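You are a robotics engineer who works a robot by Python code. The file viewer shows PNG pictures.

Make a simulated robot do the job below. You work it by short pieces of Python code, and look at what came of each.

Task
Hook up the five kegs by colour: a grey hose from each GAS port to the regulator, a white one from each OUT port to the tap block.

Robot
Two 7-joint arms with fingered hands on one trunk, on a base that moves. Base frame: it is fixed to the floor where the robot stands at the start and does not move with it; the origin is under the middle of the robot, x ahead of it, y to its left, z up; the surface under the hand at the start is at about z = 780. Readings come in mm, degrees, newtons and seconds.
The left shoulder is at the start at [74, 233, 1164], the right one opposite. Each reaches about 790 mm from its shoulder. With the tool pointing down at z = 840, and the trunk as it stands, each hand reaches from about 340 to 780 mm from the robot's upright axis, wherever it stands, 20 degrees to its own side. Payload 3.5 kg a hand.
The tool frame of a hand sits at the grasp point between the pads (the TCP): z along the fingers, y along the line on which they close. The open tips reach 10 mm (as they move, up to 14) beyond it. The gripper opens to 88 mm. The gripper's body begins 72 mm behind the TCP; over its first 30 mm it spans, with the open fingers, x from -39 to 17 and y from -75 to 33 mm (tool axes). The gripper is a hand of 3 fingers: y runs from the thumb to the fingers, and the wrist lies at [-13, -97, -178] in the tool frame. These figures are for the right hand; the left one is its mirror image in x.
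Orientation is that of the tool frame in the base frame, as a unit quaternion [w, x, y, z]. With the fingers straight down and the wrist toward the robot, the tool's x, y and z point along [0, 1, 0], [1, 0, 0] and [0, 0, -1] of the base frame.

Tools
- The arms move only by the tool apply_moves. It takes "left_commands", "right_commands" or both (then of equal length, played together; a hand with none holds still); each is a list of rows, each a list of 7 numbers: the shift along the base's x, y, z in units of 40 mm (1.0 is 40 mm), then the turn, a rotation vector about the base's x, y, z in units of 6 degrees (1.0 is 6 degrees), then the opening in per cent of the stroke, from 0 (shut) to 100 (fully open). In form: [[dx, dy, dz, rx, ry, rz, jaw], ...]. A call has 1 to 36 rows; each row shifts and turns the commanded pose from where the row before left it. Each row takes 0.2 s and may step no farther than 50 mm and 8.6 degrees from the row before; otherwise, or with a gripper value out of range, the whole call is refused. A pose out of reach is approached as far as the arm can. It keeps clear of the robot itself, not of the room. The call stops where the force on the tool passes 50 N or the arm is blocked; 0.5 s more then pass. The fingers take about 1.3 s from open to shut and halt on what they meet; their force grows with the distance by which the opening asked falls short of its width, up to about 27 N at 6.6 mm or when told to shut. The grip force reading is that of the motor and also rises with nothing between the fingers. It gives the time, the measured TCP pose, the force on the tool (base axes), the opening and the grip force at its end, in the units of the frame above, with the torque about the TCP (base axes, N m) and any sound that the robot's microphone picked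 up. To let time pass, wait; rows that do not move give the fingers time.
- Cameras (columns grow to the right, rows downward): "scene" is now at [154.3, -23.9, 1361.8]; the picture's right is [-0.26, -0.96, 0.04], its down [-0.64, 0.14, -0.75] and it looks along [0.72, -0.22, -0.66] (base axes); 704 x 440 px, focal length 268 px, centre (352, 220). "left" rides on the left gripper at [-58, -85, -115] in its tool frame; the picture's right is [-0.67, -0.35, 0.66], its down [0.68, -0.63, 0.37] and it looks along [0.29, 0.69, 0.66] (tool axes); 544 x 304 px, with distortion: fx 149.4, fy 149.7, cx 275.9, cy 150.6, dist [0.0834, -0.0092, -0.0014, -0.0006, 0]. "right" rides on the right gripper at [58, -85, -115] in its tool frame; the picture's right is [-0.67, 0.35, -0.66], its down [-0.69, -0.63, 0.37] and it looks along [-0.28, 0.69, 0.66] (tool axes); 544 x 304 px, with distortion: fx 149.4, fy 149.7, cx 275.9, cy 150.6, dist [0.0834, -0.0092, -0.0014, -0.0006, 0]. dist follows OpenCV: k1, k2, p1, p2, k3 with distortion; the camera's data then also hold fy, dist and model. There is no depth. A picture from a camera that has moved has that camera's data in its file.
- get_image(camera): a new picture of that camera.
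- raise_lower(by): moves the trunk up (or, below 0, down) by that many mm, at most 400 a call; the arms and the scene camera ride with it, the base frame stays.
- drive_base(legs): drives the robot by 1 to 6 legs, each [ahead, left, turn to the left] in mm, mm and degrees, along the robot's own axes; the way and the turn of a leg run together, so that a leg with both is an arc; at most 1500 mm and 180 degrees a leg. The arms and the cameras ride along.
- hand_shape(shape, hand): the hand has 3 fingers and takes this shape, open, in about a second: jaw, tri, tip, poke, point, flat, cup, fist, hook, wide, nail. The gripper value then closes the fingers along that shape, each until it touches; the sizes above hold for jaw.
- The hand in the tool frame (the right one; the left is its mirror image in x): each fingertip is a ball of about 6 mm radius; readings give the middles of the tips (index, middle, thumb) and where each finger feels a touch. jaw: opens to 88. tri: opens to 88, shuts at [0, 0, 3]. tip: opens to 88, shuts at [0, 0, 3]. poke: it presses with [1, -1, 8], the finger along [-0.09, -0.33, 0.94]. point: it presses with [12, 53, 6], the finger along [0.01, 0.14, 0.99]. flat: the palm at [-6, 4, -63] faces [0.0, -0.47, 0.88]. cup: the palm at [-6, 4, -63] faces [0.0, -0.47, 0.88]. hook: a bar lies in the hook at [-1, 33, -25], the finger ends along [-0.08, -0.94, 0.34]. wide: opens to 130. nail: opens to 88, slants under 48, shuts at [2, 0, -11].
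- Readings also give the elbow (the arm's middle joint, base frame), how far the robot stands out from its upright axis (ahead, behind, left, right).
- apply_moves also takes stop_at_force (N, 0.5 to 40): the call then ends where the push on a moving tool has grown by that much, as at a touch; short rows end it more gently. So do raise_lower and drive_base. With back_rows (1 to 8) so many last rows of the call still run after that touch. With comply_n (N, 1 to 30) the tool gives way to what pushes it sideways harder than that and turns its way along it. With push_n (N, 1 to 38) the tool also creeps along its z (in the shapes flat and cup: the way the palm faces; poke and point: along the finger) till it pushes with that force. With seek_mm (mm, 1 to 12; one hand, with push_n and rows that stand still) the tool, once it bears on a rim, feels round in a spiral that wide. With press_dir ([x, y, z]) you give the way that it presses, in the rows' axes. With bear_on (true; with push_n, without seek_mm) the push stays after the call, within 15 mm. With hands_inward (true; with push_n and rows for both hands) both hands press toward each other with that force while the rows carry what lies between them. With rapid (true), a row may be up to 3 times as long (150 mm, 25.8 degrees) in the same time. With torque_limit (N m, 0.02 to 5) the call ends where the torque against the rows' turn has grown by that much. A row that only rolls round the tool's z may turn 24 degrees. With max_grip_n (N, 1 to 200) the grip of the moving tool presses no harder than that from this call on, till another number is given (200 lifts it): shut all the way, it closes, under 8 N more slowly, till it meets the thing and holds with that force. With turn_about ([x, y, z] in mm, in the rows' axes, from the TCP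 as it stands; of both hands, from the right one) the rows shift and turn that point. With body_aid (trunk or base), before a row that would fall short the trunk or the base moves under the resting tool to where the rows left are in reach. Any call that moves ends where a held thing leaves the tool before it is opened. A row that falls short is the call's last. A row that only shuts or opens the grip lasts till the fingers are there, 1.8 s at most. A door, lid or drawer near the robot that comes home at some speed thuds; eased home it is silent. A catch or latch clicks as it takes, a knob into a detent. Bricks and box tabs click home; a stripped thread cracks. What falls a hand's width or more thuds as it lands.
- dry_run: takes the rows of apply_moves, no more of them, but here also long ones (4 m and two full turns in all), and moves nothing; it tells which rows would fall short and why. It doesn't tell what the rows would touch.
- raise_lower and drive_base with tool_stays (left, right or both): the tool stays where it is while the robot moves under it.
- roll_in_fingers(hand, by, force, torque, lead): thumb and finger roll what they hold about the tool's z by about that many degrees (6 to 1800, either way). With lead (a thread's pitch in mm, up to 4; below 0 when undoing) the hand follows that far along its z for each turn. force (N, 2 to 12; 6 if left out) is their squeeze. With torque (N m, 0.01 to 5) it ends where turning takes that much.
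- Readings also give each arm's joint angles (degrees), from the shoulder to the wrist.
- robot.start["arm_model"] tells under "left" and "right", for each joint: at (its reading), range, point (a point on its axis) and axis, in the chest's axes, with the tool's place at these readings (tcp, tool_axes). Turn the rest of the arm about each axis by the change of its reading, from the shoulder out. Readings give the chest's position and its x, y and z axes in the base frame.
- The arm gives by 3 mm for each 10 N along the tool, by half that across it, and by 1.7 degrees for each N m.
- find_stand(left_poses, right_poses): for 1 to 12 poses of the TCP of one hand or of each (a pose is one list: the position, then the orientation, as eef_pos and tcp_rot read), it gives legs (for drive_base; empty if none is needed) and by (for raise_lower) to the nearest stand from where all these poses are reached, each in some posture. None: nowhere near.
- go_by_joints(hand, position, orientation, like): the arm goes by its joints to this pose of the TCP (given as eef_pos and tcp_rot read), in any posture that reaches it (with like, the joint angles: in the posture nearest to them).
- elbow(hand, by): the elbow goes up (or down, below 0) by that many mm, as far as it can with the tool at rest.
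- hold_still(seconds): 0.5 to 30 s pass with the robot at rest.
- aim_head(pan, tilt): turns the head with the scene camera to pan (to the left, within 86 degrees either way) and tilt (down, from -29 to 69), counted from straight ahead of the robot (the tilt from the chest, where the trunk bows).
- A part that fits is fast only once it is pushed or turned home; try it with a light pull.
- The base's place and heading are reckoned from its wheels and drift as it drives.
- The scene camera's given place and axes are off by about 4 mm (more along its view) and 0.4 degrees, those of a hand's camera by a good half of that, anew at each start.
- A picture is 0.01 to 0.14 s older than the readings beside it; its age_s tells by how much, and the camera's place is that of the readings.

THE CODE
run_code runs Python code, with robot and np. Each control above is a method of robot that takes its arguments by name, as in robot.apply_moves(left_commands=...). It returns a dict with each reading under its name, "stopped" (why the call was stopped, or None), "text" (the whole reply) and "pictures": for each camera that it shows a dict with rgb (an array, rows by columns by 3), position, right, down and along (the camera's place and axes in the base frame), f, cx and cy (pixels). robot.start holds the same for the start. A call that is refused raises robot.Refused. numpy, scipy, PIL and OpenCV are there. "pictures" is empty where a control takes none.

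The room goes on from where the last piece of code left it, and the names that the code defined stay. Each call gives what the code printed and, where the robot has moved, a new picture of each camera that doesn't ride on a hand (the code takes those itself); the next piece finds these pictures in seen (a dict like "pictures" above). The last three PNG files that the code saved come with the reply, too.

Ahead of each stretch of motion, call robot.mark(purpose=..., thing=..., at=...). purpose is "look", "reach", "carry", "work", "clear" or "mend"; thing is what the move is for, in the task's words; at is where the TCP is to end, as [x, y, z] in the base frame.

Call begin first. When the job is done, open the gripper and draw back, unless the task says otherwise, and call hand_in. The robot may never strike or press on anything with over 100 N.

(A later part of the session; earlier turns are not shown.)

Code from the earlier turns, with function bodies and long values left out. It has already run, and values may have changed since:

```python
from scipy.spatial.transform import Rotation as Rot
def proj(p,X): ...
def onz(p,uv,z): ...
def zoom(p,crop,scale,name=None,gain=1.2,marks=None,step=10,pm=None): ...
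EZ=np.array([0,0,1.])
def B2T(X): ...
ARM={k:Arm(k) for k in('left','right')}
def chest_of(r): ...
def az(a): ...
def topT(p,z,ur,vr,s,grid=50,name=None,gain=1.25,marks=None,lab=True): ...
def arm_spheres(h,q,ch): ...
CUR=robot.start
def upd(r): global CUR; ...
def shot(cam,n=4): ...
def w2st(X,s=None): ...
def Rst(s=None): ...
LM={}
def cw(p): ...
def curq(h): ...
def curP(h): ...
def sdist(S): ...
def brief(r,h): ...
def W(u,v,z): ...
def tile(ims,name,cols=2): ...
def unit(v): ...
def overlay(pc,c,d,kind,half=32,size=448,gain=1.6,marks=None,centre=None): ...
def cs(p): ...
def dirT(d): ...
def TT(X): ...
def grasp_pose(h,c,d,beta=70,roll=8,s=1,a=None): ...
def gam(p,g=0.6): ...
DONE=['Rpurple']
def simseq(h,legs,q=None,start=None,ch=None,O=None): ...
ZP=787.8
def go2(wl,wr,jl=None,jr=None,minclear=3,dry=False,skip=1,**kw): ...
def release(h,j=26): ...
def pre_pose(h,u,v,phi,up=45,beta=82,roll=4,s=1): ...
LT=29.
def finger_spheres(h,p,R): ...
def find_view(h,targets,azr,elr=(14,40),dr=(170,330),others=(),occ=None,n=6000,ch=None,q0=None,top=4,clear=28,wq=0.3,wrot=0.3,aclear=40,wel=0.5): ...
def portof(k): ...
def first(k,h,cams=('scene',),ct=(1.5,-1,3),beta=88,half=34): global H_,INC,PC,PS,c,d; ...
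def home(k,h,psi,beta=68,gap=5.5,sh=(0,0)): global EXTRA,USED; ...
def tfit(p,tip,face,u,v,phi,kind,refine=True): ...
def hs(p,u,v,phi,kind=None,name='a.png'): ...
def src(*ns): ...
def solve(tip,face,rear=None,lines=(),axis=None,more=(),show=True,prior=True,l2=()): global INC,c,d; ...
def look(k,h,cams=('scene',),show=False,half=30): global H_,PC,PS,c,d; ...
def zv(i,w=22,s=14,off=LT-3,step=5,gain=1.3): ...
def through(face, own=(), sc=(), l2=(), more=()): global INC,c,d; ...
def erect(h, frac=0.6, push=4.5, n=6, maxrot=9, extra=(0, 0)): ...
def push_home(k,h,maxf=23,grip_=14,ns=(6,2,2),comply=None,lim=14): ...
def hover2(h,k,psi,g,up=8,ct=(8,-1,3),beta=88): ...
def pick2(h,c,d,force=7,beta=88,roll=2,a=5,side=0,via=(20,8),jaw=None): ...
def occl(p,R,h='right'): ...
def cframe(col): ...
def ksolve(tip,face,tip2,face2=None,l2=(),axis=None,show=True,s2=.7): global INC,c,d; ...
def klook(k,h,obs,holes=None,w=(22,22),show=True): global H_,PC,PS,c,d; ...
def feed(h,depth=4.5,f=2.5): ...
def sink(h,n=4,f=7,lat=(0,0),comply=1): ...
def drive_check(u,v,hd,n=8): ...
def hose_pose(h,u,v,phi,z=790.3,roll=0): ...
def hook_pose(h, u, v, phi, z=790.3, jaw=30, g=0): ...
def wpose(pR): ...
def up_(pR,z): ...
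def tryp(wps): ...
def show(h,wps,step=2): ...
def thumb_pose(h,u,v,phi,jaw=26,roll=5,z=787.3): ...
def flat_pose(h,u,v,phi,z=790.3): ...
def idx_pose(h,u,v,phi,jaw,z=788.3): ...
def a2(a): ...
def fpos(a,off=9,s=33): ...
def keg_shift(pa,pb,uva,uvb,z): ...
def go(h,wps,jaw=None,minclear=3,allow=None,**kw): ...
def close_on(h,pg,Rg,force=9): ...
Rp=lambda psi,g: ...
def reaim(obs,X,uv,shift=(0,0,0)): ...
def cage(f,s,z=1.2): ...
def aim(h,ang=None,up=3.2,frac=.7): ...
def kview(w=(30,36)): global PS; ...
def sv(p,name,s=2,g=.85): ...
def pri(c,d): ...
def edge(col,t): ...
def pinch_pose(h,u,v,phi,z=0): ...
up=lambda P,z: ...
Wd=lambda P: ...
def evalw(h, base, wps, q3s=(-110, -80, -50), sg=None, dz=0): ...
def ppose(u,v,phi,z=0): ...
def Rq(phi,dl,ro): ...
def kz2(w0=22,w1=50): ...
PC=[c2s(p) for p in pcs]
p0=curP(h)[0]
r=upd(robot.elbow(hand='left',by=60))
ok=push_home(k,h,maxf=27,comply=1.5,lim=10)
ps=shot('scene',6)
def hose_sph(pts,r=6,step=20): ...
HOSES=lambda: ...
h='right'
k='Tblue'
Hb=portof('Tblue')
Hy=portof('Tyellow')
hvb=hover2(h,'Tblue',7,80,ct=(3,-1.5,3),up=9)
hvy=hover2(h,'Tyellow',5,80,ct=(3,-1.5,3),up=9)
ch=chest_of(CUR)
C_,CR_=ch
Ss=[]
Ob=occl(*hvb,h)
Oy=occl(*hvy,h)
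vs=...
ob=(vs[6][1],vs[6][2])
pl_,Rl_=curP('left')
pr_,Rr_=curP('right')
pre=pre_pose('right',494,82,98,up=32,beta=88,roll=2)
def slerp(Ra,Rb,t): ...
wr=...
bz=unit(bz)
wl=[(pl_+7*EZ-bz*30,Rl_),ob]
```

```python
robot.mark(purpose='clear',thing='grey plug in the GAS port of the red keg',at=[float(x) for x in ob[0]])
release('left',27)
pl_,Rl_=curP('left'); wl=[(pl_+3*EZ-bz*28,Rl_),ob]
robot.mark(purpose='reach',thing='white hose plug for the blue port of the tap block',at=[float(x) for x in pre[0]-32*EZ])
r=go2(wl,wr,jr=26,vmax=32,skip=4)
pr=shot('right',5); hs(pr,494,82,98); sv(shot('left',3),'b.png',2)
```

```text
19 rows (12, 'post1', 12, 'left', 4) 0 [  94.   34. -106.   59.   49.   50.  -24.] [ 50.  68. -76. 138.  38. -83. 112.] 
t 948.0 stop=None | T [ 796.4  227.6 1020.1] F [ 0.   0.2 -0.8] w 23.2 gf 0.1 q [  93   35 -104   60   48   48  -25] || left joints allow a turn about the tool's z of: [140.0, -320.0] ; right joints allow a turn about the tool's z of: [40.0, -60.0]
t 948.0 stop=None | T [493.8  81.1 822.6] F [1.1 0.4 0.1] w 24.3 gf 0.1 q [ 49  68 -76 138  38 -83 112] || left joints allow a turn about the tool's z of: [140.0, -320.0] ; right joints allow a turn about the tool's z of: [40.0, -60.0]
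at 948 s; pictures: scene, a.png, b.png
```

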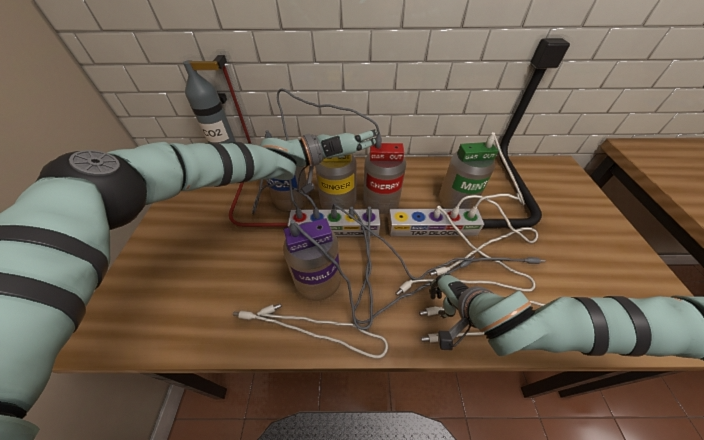

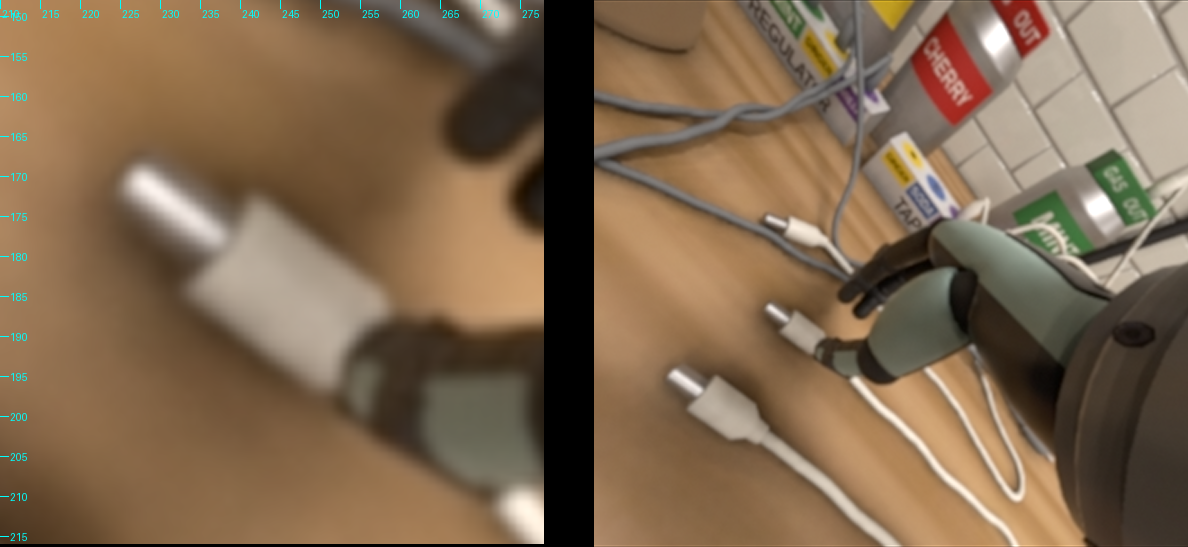

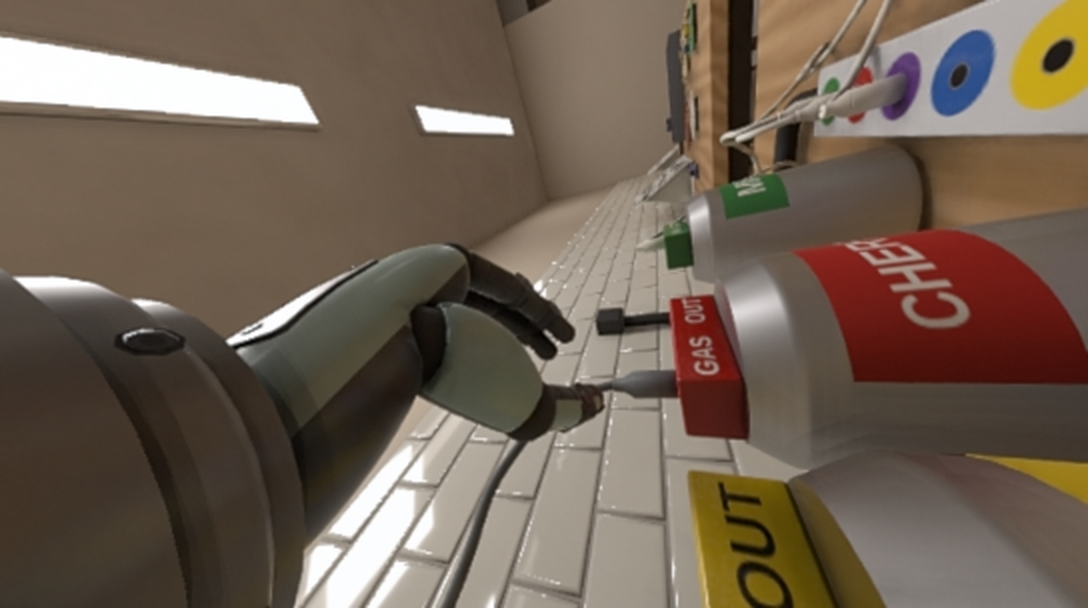

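```python
c,d=tfit(pr,(226.3,171.2),(237.7,178.8),494,82,98,'w'); overlay(gam(cs(pr),.8),c,d,'w',size=600,gain=1.1).save('a.png')
pg,Rg,_,_=grasp_pose(h,c,d,beta=88,roll=2,a=5.5); ph=dirT(d)[0]
hv=hover2(h,'Tblue',6,79,ct=(3.5,-1.5,3),up=9)
wc=[(pg+30*EZ,Rg),(W(560,82,875),Rq(ph,10,30)),(W(650,84,915),Rq(97,42,62)),(W(715,85,900),Rq(96,72,74)),hv]
simseq(h,[('down',[(pg,Rg)]),('carry',wc)])
```

```text
res [-0.5 -0.3  0.5  0.3]
[493.7  84.9 787.8] (104.5, 0.0)
fit [(31, 0.52)] sd [0.5 0.5 0.7 1.8 1.3]
plug [493.   84.9 787.9] (107.0, 0.0)
down 3 {'qend': array([ 48.,  67., -80., 131.,  30., -68., 100.]), 'err': 0.0, 'marg': 8, 'clear': (21, 'table', 2)}
carry 20 {'qend': array([  77.,   57., -109.,   87.,  -73.,  -43.,  101.]), 'err': 0.0, 'marg': 7, 'clear': (12, 'post3', 2)}
at 948 s; pictures: a.png
```

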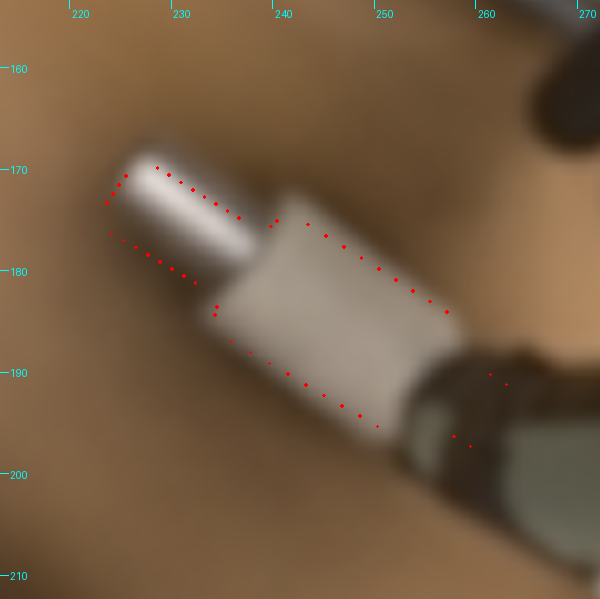

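```python
c=W(493.5,84.8,ZP); d=Rst().T@az(103)
pg,Rg=pick2(h,c,d,a=5.5,via=(18,7),force=9)
F_=np.array(CUR[h+'_fingertips']); print(CUR.get(h+'_touch'))
assert F_[0,1]-F_[2,1]>21 and F_[1,1]-F_[2,1]>20
wc=[(pg+30*EZ,Rg),(W(560,82,875),Rq(102,10,30)),(W(650,84,915),Rq(98,42,62)),(W(715,85,900),Rq(96,72,74)),hv]
robot.mark(purpose='carry',thing='white hose plug to the blue port of the tap block',at=[float(x) for x in hv[0]])
r=go(h,wc,vmax=24,max_grip_n=12)
print(CUR[h+'_fingertips'],CUR.get(h+'_touch'))
first(k,h,('scene','left'),ct=(3.5,-1.5,3)); tile([zv(0),zv(2,w=30,s=10.3)],'b.png')
```

```text
t 949.1 stop=None | T [495.3  81.3 796.9] F [-0.1 -0.6  0.1] w 24.3 gf 0.1 q [ 48  67 -78 134  33 -76 105] || right joints allow a turn about the tool's z of: [60.0, -310.0]
t 950.8 stop=stopped in row 6 (right hand): the force on the tool changed by as much as was asked; the commanded pose now lies on the row's line, as far along as the tool got | T [494.6  81.3 790.2] F [0.4 0.8 1.6] w 24.4 gf 0.0 q [ 46  66 -78 133  31 -74 105] || right_touch: [-, -, [2.8, -21.6, 9.3]] ; right joints allow a turn about the tool's z of: [60.0, -310.0] ; stopped in row 6 (right hand): the force on the tool changed by as much as was asked; the commanded pose now lies on the row's line, as far along as the tool got
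off [-0.12 -0.08 -0.27]
t 953.2 stop=None | T [493.5  81.3 790.8] F [ 1.  -0.1  2.1] w 12.0 gf 9.2 q [ 46  66 -78 133  31 -74 105] || left_mean force: [0.01, 0.38, 0.22] ; right_mean force: [-0.25, -0.96, 3.18] ; right_touch: [[5.0, 7.0, 2.7], [-8.0, 5.9, 3.6], [0.6, -8.7, 2.5]] ; right joints allow a turn about the tool's z of: [60.0, -310.0]
off [-1.2  -0.05  0.33] [[4.6, 10.6, 2.5], [-9.9, 9.4, 3.2], [-0.3, -13.0, 3.0]]
[[5.0, 7.0, 2.7], [-8.0, 5.9, 3.6], [0.6, -8.7, 2.5]]
t 957.7 stop=None | T [737.5  85.8 869. ] F [0.7 0.8 0.1] w 10.8 gf 11.7 q [  79   57 -113   88  -71  -46  101] || right_touch: [[5.9, 7.3, 2.6], [-6.7, 4.8, 3.3], [0.8, -8.0, 2.7]] ; right joints allow a turn about the tool's z of: [180.0, -290.0]
[[4.6, 10.6, 2.5], [-8.3, 8.1, 3.5], [0.8, -11.9, 1.8]] [[5.9, 7.3, 2.6], [-6.7, 4.8, 3.3], [0.8, -8.0, 2.7]]
right 63 shift [ 2.3 -0.3 -0.6] [-0.11  0.06  0.02]
scene 38 shift [ 0.4 -0.5 -0.5] [-0.05 -0.01  0.05]
left 36 shift [-0.  -2.7 -3.4] [-0.17  0.23  0.4 ]
rms 0.25 [ 27.7  122.    17.6   21.17  -2.7  -20.95]
right hole [238.7 152.5] tip [243.  159.2] face [255.  169.8] rear [280.2 192.4]
scene hole [418.8 216.5] tip [419.1 213.7] face [420. 209.] rear [422.  197.5]
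left hole [479.9  37.6] tip [468.   45.1] face [445.4  54.4] rear [401.   72.4]
at 958 s; pictures: scene, a.png, b.png
```

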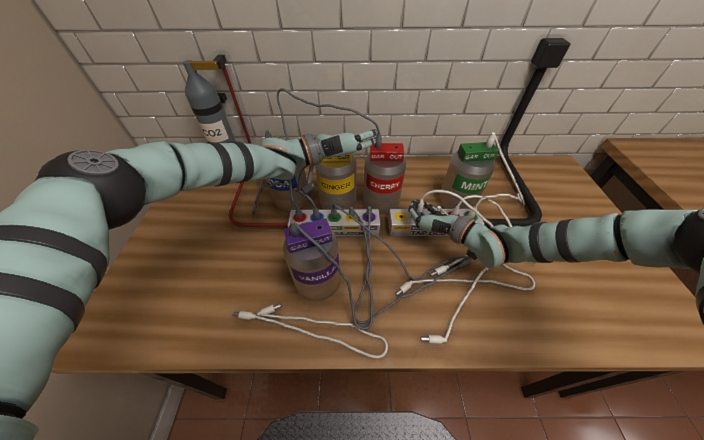

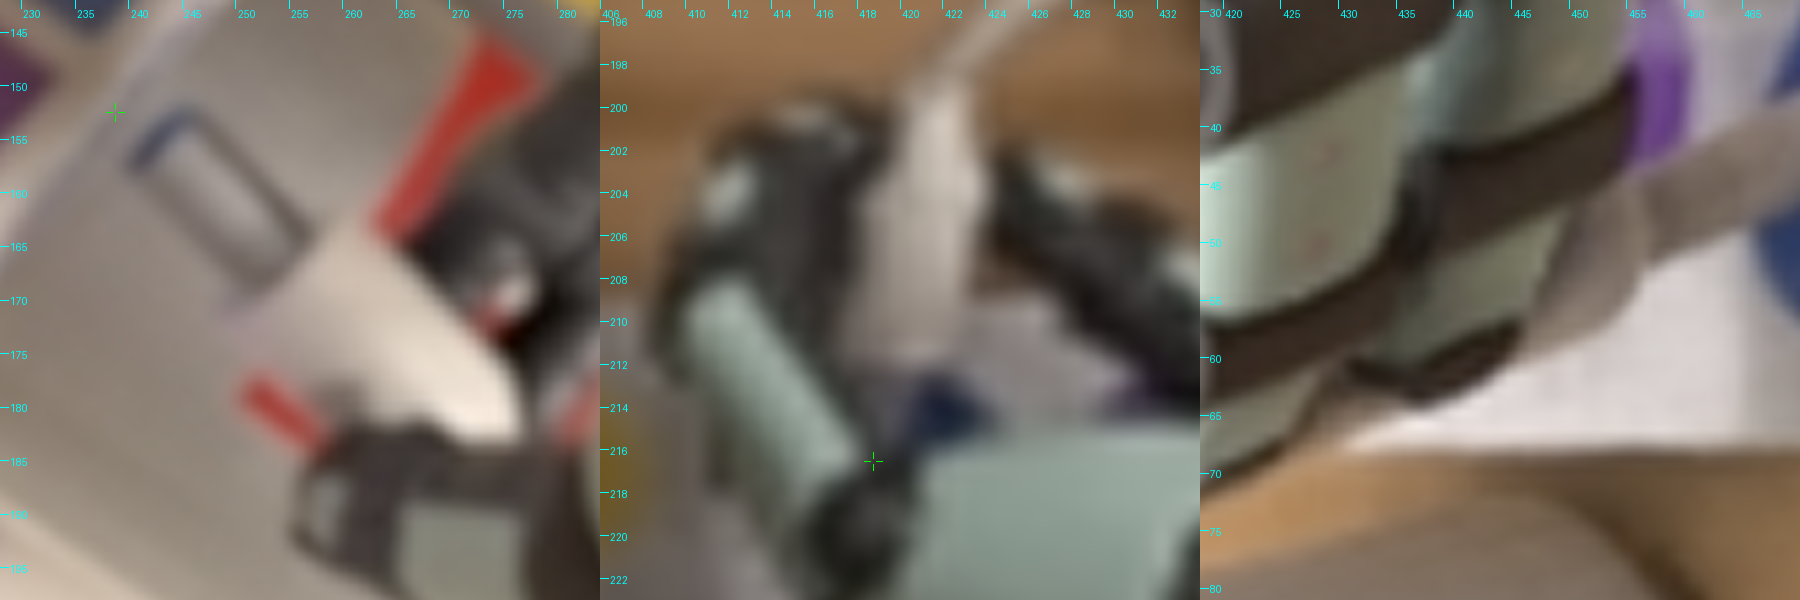

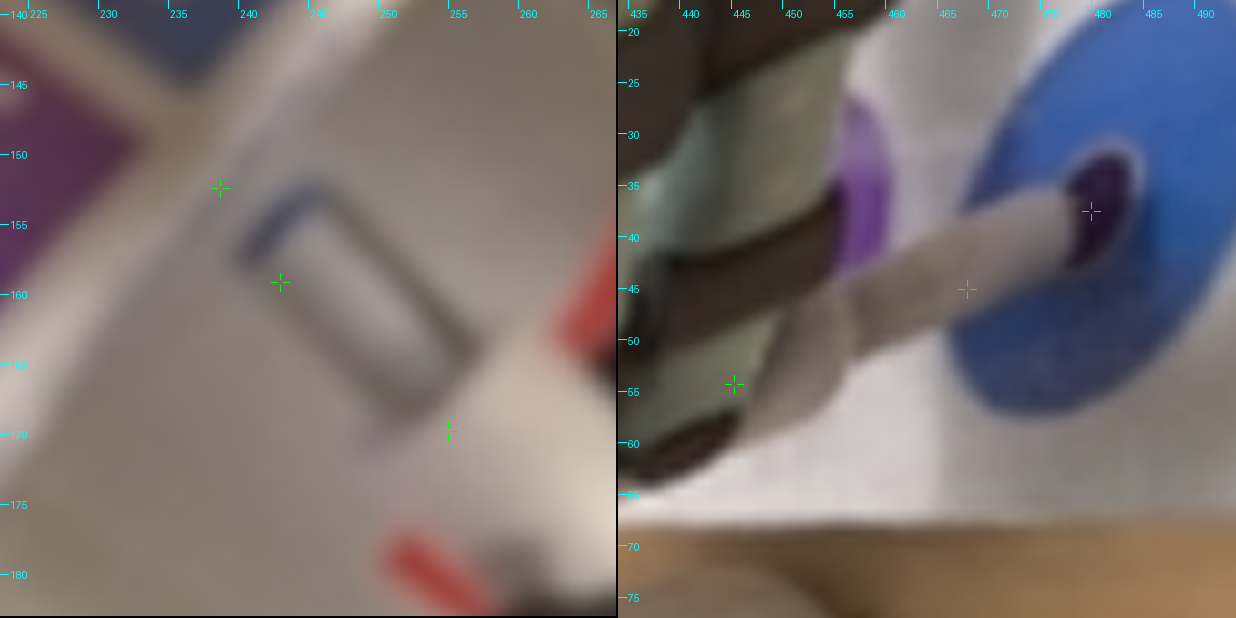

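```python
solve((242.6,155),(254.3,166.7),lines=[(421.7,201),(420,210)],more=[(PC[2],LT,(476,39.7),.9),(PC[2],13,(452.5,49.3),1.3)])
```

```text
res [-0.4 -0.8 -0.6 -1.1 -1.7  0.  -1.5  0.5  0.2 -0.6] tip sd [0.6 0.6 0.3]
beta 90 dir [-0.19  0.02 -0.98] tip-hole [0.4 0.9 3.9] body-hole [ 5.9  0.4 32.4]
at 958 s; pictures: a.png
```

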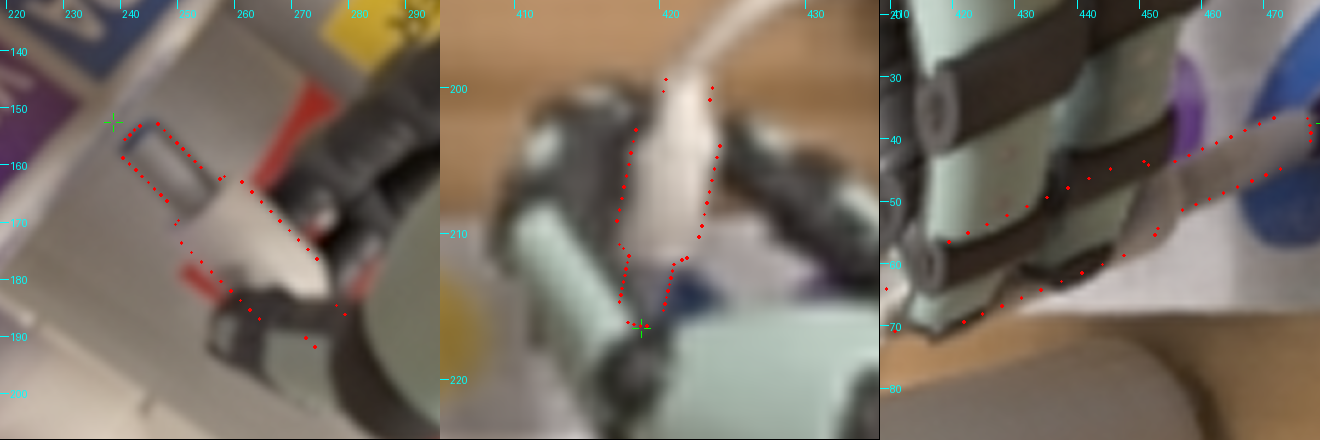

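```python
robot.mark(purpose='work',thing='put the white plug into the blue port of the tap block',at=[float(x) for x in portof(k)+25*EZ])
feed(h); look(k,h,('scene','left')); tile([zv(0),zv(2,w=30,s=10.3)],'b.png')
```

```text
stopped [-1.7  1.2 -6.6] depth by kinematics 2.7 [-0.2  0.2  0. ] [[4.6, 10.6, 2.5], [-9.2, 8.7, 3.0], [-0.8, -11.8, 2.1]] []
right 61 shift [ 2.9 -1.4 -0.8] [-0.1   0.07 -0.01]
scene 50 shift [ 1.1 -1.  -1.1] [-0.   -0.03  0.01]
left 36 shift [ 0.4 -2.4 -3.6] [-0.27  0.16  0.22]
rms 0.23 [ 27.7  122.    17.6   21.17  -2.7  -20.95]
tip-hole [-0.7  1.1 -3.1] dir [-0.19  0.02 -0.98]
at 960 s; pictures: scene, b.png
```

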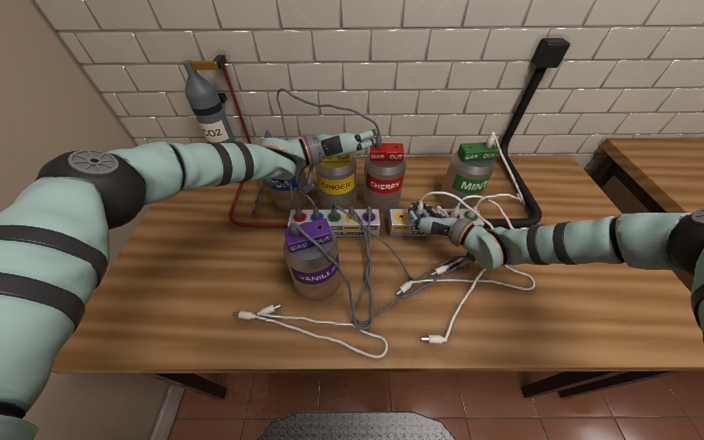

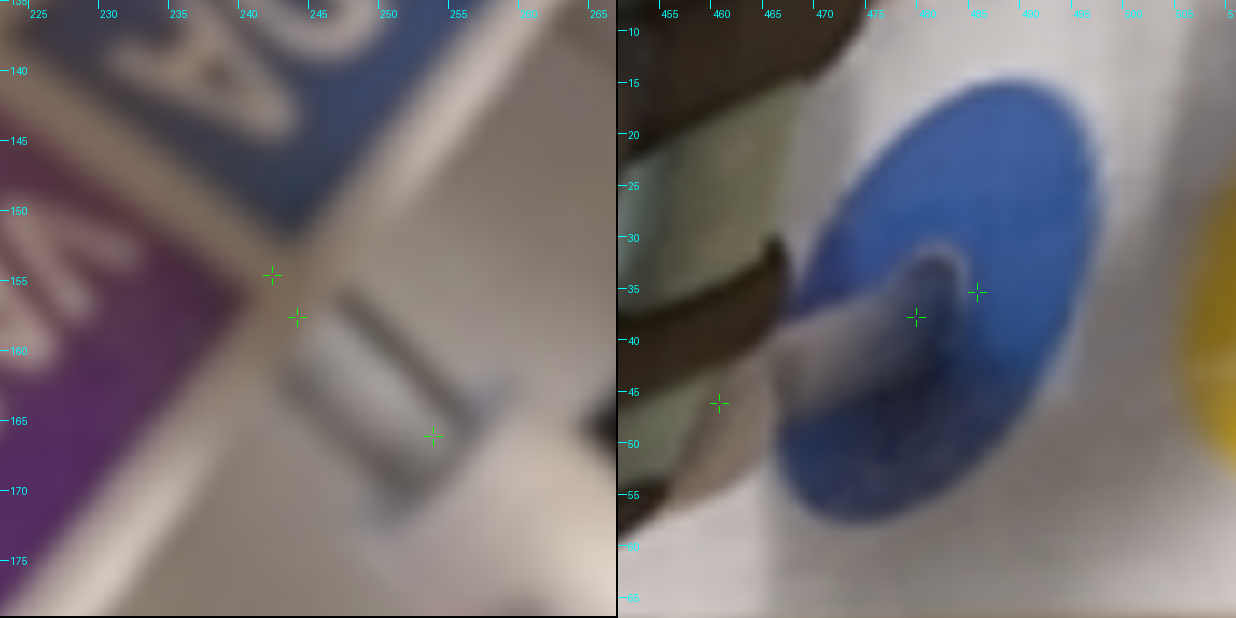

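```python
through((253.8,168),more=[(PC[2],13,(462,46),1.3)])
erect(h,frac=.4,push=4); dz=sink(h); print(sdist(arm_spheres(h,curq(h),chest_of(CUR))[0][6:])); look(k,h,('scene','left')); tile([zv(0,off=16),zv(2,w=30,s=10.3,off=16)],'b.png')
```

```text
res [-0.6 -1.2 -1.8  0.2] tip sd [0.6 0.5 0.5]
depth 3.0 dir [-0.16  0.06 -0.98] shift to stand upright [-5.4  2.1]
None asked [-5.5  2.2 -0.1] got [-4.4  0.1 -1.9] [ 1.3 -0.8  3. ] [[4.6, 10.6, 2.5], [-10.5, 8.6, 4.2], [-0.8, -11.8, 2.1]] []
free [-0.6  1.5 -2.7] [-0.2 -0.3  9.1] [[4.7, 9.1, 2.9], [-10.5, 8.6, 4.2], [-1.9, -13.1, 1.1]] []
(18, 'table', 3)
right 62 shift [ 2.6 -1.3 -1.7] [-0.04  0.04 -0.07]
scene 58 shift [ 0.2 -0.2  0.2] [-0.02 -0.02  0.  ]
left 31 shift [ 0.6 -4.3 -2.8] [-0.12  0.14  0.34]
rms 0.25 [ 27.7  122.    17.6   21.17  -2.7  -20.95]
tip-hole [-2.7  2.3 -7. ] dir [-0.1   0.04 -0.99]
at 963 s; pictures: scene, b.png
```

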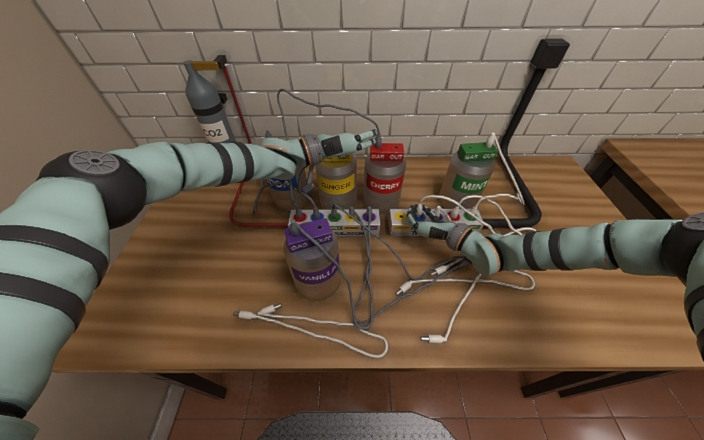

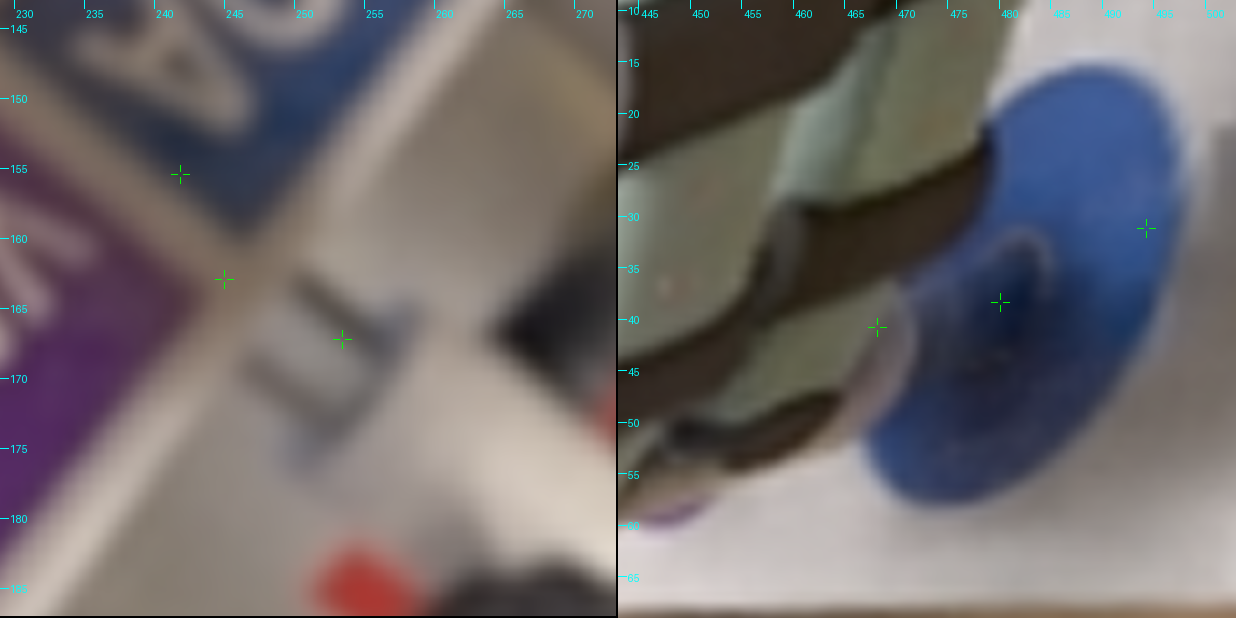

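```python
ok=push_home(k,h,maxf=27,comply=1.5,lim=12); print(ok); look(k,h,('scene','left')); tile([zv(0,off=13),zv(2,w=30,s=10.3,off=13)],'b.png')
```

```text
False F [-0.83 -0.94  6.5 ] moved [  0.04  -0.41 -10.4 ] [] [[3.8, 7.5, 1.2], [-8.3, 9.2, 4.4], [-4.5, -13.1, 1.6]]
False F [-0.36 -2.8  13.8 ] moved [ -0.77  -0.81 -12.5 ] [] [[3.8, 7.5, 1.2], [-8.3, 9.2, 4.4], [-5.7, -12.7, 1.6]]
False
right 46 shift [ 2.5  0.  -1.7] [-0.05  0.03  0.02]
scene 56 shift [ 0.3 -0.1  0.3] [ 0.03 -0.05 -0.06]
left 36 shift [-0.1 -2.9 -2.1] [-0.18  0.04  0.38]
rms 0.23 [ 27.7  122.    17.6   21.17  -2.7  -20.95]
tip-hole [ -4.4   2.7 -19.3] dir [-0.1   0.04 -0.99]
at 965 s; pictures: scene, b.png
```

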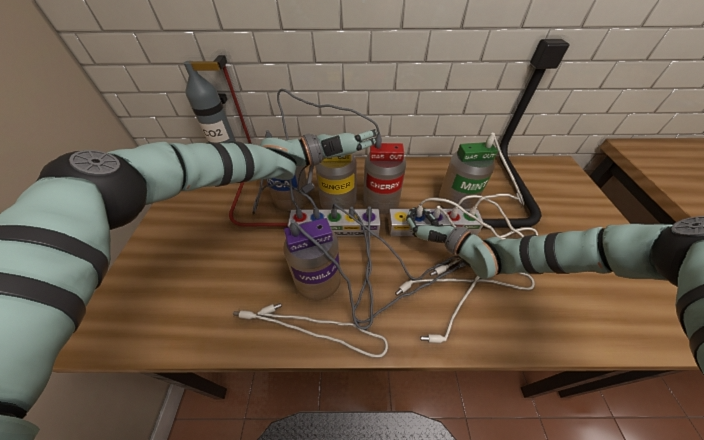

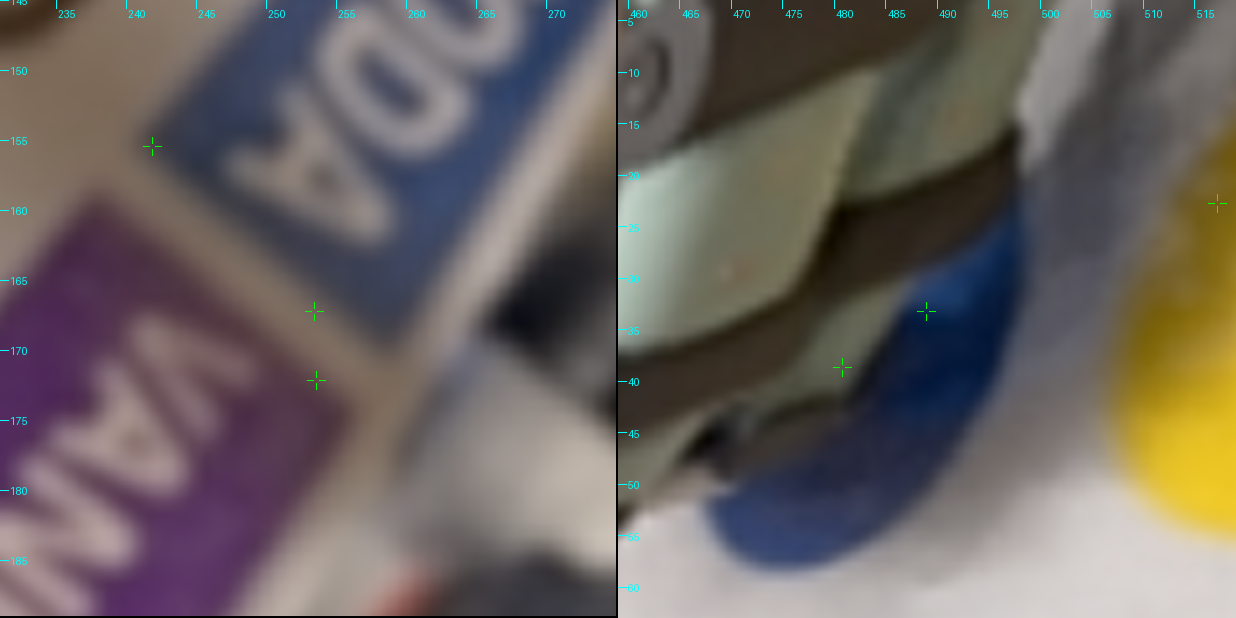

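```python
print(home(k,h,6,76,gap=5)); print(sdist(arm_spheres(h,curq(h),chest_of(CUR))[0][6:])); look(k,h,('scene','left')); tile([zv(0,off=13),zv(2,w=30,s=10.3,off=13)],'b.png')
```

```text
neck off [-0.28 -0.51 -3.06] None
shut [[5.3, 6.2, 3.3], [-8.8, 4.4, 1.4], [-0.8, -4.5, 0.6]] [[6.2, 5.3, -1.9], None, [1.4, -4.2, -2.4]]
False F [ 1.78  0.66 20.4 ] moved [  7.59   0.23 -11.2 ] []
False F [ 3.62 -0.58 17.8 ] moved [  7.89   0.56 -15.1 ] []
False F [ 2.39  0.45 19.1 ] moved [  8.82  -0.8  -18.3 ] ['heard: snap']
SNAP
True
(5, 'table', 3)
right 64 shift [ 2.1 -1.8 -1.9] [ 0.13 -0.07  0.05]
scene 45 shift [ 0.2 -0.5 -0.1] [-0.02 -0.01  0.03]
left 41 shift [ 0.3 -4.1 -3.4] [-0.26  0.11  0.38]
rms 0.25 [ 27.7  122.    17.6   21.17  -2.7  -20.95]
tip-hole [  4.3   5.3 -11.9] dir [-0.21  0.28 -0.94]
at 973 s; pictures: scene, b.png
```

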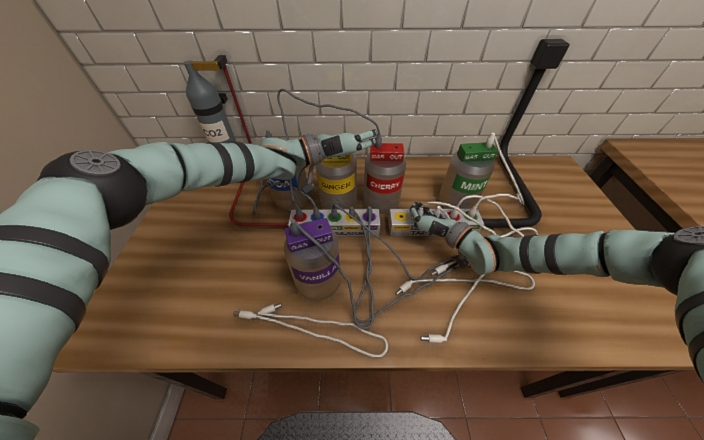

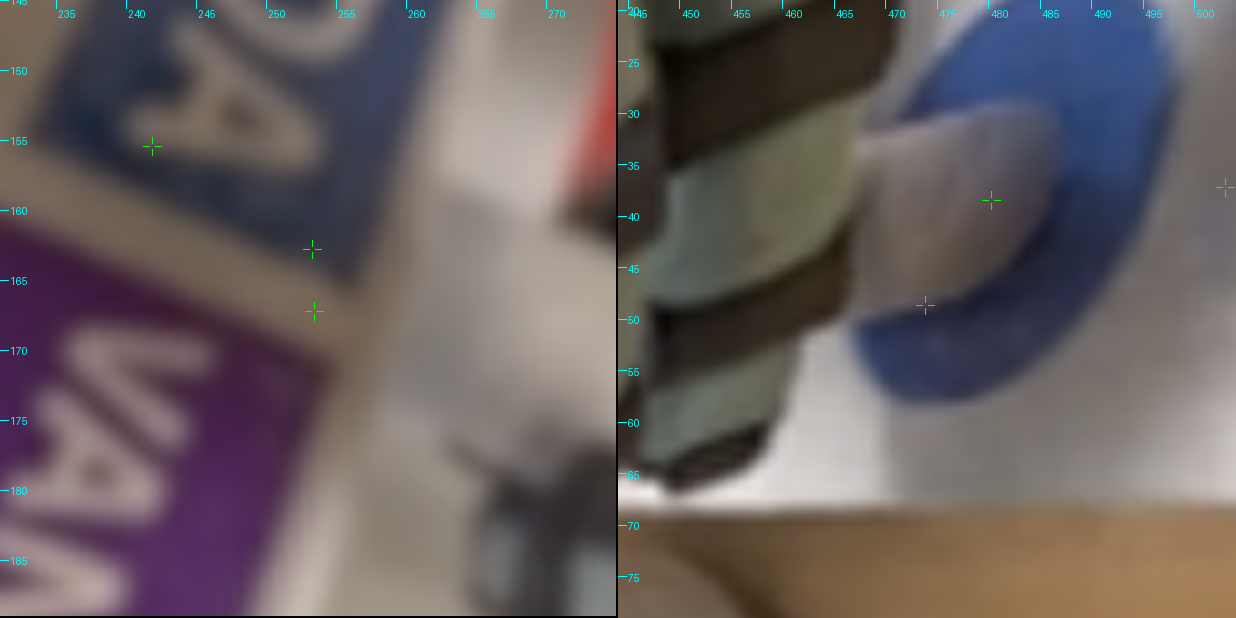

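```python
pp,RR=curP(h); pre=pre_pose(h,486.5,496,82,up=32,beta=88,roll=2)
bz=RR[:,2].copy(); bz[2]=-.6; bz=unit(bz)
w=[(pp+9*EZ-bz*40,RR),(W(600,130,960),slerp(RR,pre[1],.4)),(W(470,270,985),slerp(RR,pre[1],.8)),(W(455,430,950),pre[1]),(W(480,490,865),pre[1]),pre]
simseq(h,[('to',w)],start=(pp+7*EZ,RR)); show(h,w,3)
hvy=hover2(h,'Tyellow',5,79,ct=(6,-1.5,3),up=9); pg=pre[0]-32*EZ
wc=[(pg+45*EZ,pre[1]),(W(465,440,970),Rq(84,5,12)),(W(475,290,1000),Rq(88,12,25)),(W(590,175,965),Rq(93,35,52)),(W(695,137,915),Rq(95,68,72)),hvy]
simseq(h,[('to',w+[(pg,pre[1])]),('carry',wc)],start=(pp+7*EZ,RR))
```

```text
to 22 {'qend': array([  72.,  -21.,  -75.,   62.,   57., -117.,  141.]), 'err': 0.04, 'marg': 2, 'clear': (12, 'other arm', -1)}
0 [742.  82. 852.] [  71.   54. -105.   82.  -71.  -49.  112.] 0.0 (3, 'table', 9) elbow [ 420. -154. 1092.]
3 [682.  92. 901.] [  71.   64. -100.  109.  -44.  -51.   89.] 0.0 (59, 'table', 9) elbow [ 393. -193. 1122.]
6 [628. 117. 939.] [ 71.  65. -92. 129.  -5. -72.  81.] 0.0 (123, 'table', 9) elbow [ 392. -194. 1127.]
9 [570. 162. 966.] [  67.   52.  -77.  139.   31. -108.   93.] 0.0 (103, 'purple', 1) elbow [ 420. -151. 1085.]
12 [507. 230. 978.] [  47.   16.  -54.  137.   58. -162.  111.] 0.0 (69, 'purple', 0) elbow [384.  -6. 936.]
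15 [465. 328. 972.] [  30.  -21.  -51.  119.   28. -161.  100.] 0.0 (43, 'purple', 0) elbow [274. 159. 905.]
18 [462. 440. 929.] [  53.  -21.  -56.   92.   59. -162.  146.] 0.02 (60, 'purple', 1) elbow [344. 181. 960.]
21 [485. 492. 833.] [  70.  -21.  -72.   64.   55. -121.  140.] 0.0 (63, 'table', 2) elbow [ 377.  201. 1011.]
22 [487. 495. 822.] [  72.  -21.  -75.   62.   57. -117.  141.] 0.0 (53, 'table', 2) elbow [ 381.  204. 1020.]
to 23 {'qend': array([  82.,  -21.,  -90.,   57.,   67., -103.,  145.]), 'err': 0.038, 'marg': 2, 'clear': (13, 'other arm', -1)}
carry 24 {'qend': array([  99.,   37., -145.,   88.,  -37.,  -71.,  113.]), 'err': 0.07, 'marg': 2, 'clear': (-15, 'other arm', -1)}
at 973 s; pictures: none, as the robot has not moved
```

```python
pr=shot('right',4); pl=shot('left',4); ps=shot('scene',5)
sv(pr,'a.png',3); zoom(gam(cs(ps),.85),(230,70,560,360),4.5,name='b.png',gain=1.05,step=10)
```

```text
at 973 s; pictures: a.png, b.png
```

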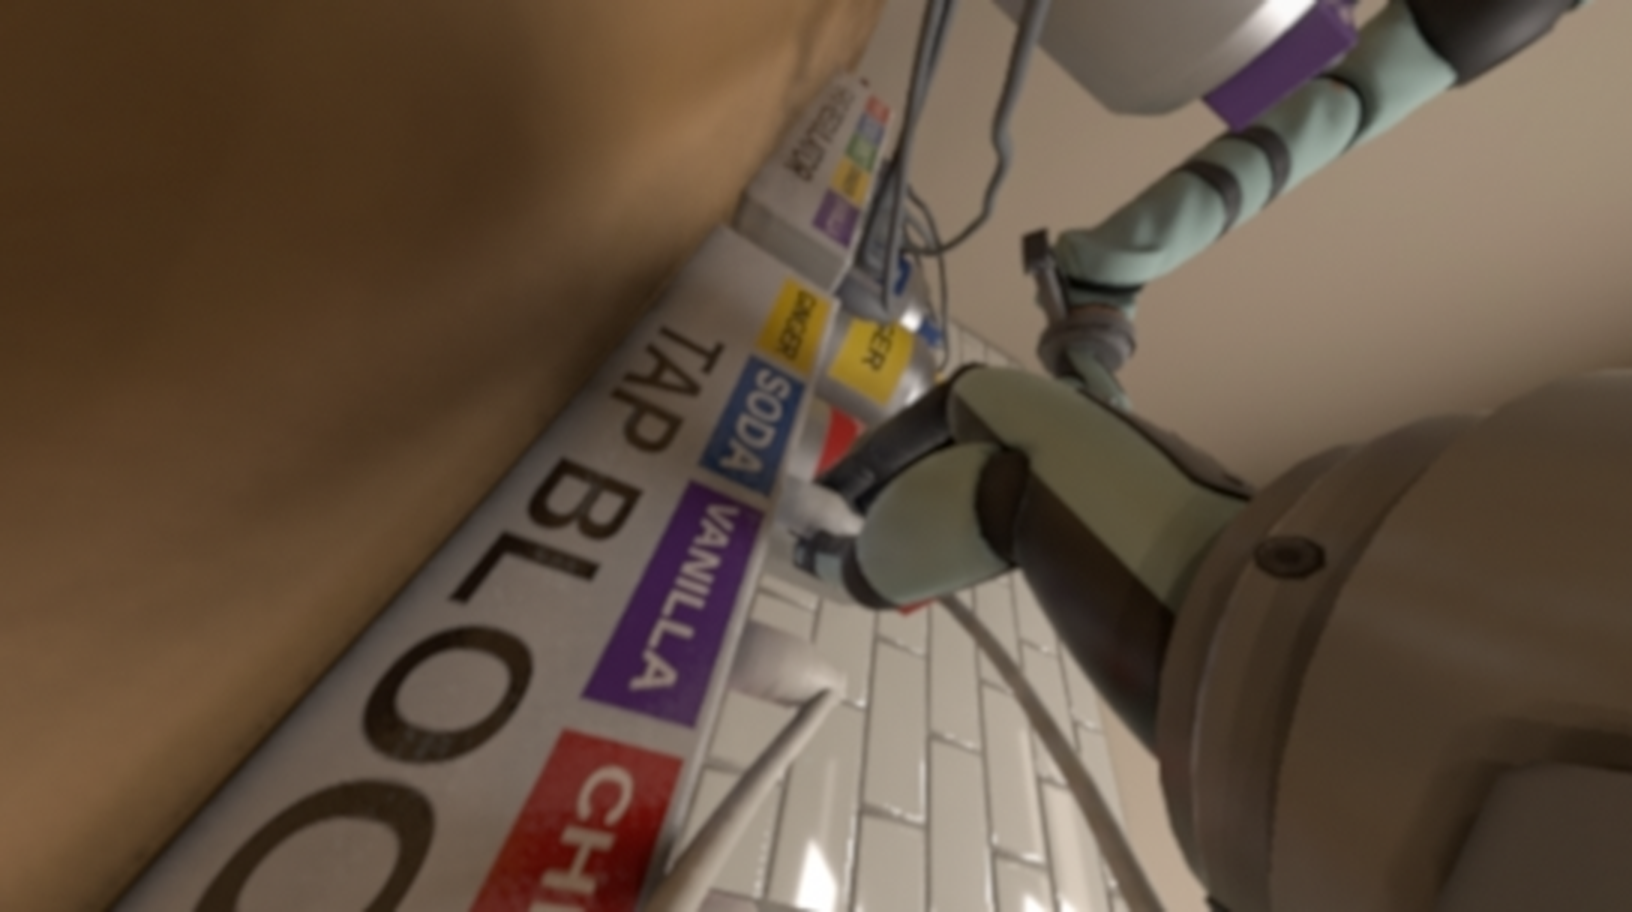

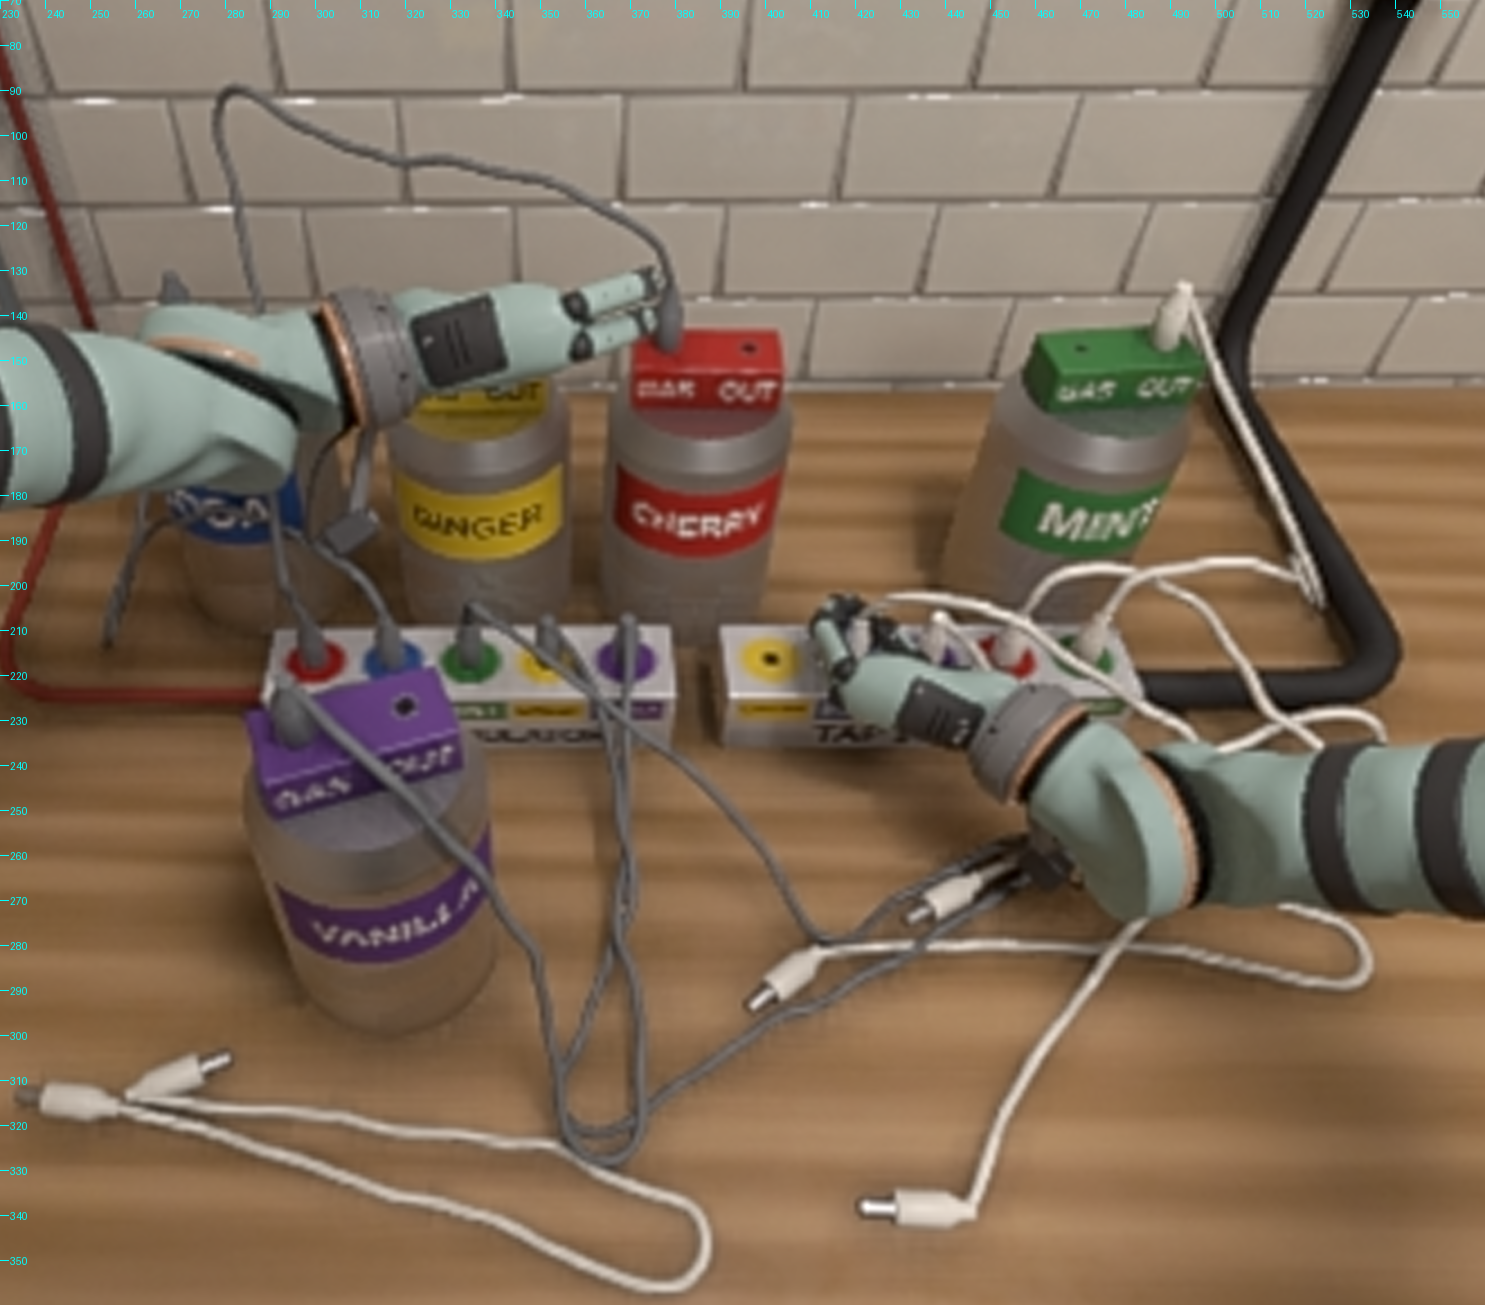

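```python
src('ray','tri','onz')
A_=cs(ps); B_=cs(pr)
def depthscan(pa,uv,pb,zs):
    out=[]
    for z in zs:
        X=onz(pa,uv,z); X=np.array(X).reshape(-1)[:3]; out.append((TT(X).round(0).tolist(),(proj(pb,X)[0]*3).round(0).tolist()))
    print(uv); [print('   ',o) for o in out]
depthscan(A_,(290.5,185),B_,(880,900,920,940))
depthscan(A_,(287,139),B_,(960,980,1000,1020,1050))
depthscan(A_,(280,91),B_,(1000,1030,1060,1100))
print(proj(A_,w2st(LM['Oblue'])),proj(B_,w2st(LM['Oblue']))*3)
```

```text
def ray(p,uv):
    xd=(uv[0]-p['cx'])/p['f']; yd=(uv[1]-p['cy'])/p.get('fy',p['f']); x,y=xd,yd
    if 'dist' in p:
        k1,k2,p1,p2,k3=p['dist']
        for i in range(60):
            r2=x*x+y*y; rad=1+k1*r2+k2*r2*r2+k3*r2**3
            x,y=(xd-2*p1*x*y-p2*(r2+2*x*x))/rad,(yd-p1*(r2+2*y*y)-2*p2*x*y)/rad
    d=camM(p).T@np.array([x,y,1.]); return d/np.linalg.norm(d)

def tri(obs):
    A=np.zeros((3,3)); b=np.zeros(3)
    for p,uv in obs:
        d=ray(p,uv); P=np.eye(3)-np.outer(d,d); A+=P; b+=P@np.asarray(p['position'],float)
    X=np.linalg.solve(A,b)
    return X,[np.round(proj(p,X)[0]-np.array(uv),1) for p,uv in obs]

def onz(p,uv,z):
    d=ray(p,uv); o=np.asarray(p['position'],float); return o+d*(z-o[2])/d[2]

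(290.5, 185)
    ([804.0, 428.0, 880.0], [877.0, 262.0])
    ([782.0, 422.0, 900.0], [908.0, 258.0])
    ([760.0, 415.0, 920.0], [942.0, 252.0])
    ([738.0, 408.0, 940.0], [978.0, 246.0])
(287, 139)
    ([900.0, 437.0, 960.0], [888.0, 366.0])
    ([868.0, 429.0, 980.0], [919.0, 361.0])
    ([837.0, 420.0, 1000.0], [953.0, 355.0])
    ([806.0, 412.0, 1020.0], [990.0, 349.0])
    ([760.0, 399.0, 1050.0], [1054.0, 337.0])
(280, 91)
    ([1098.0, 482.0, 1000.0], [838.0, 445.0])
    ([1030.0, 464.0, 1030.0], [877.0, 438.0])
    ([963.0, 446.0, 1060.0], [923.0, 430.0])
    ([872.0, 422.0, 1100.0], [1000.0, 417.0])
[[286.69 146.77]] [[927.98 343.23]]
at 973 s; pictures: none, as the robot has not moved
```

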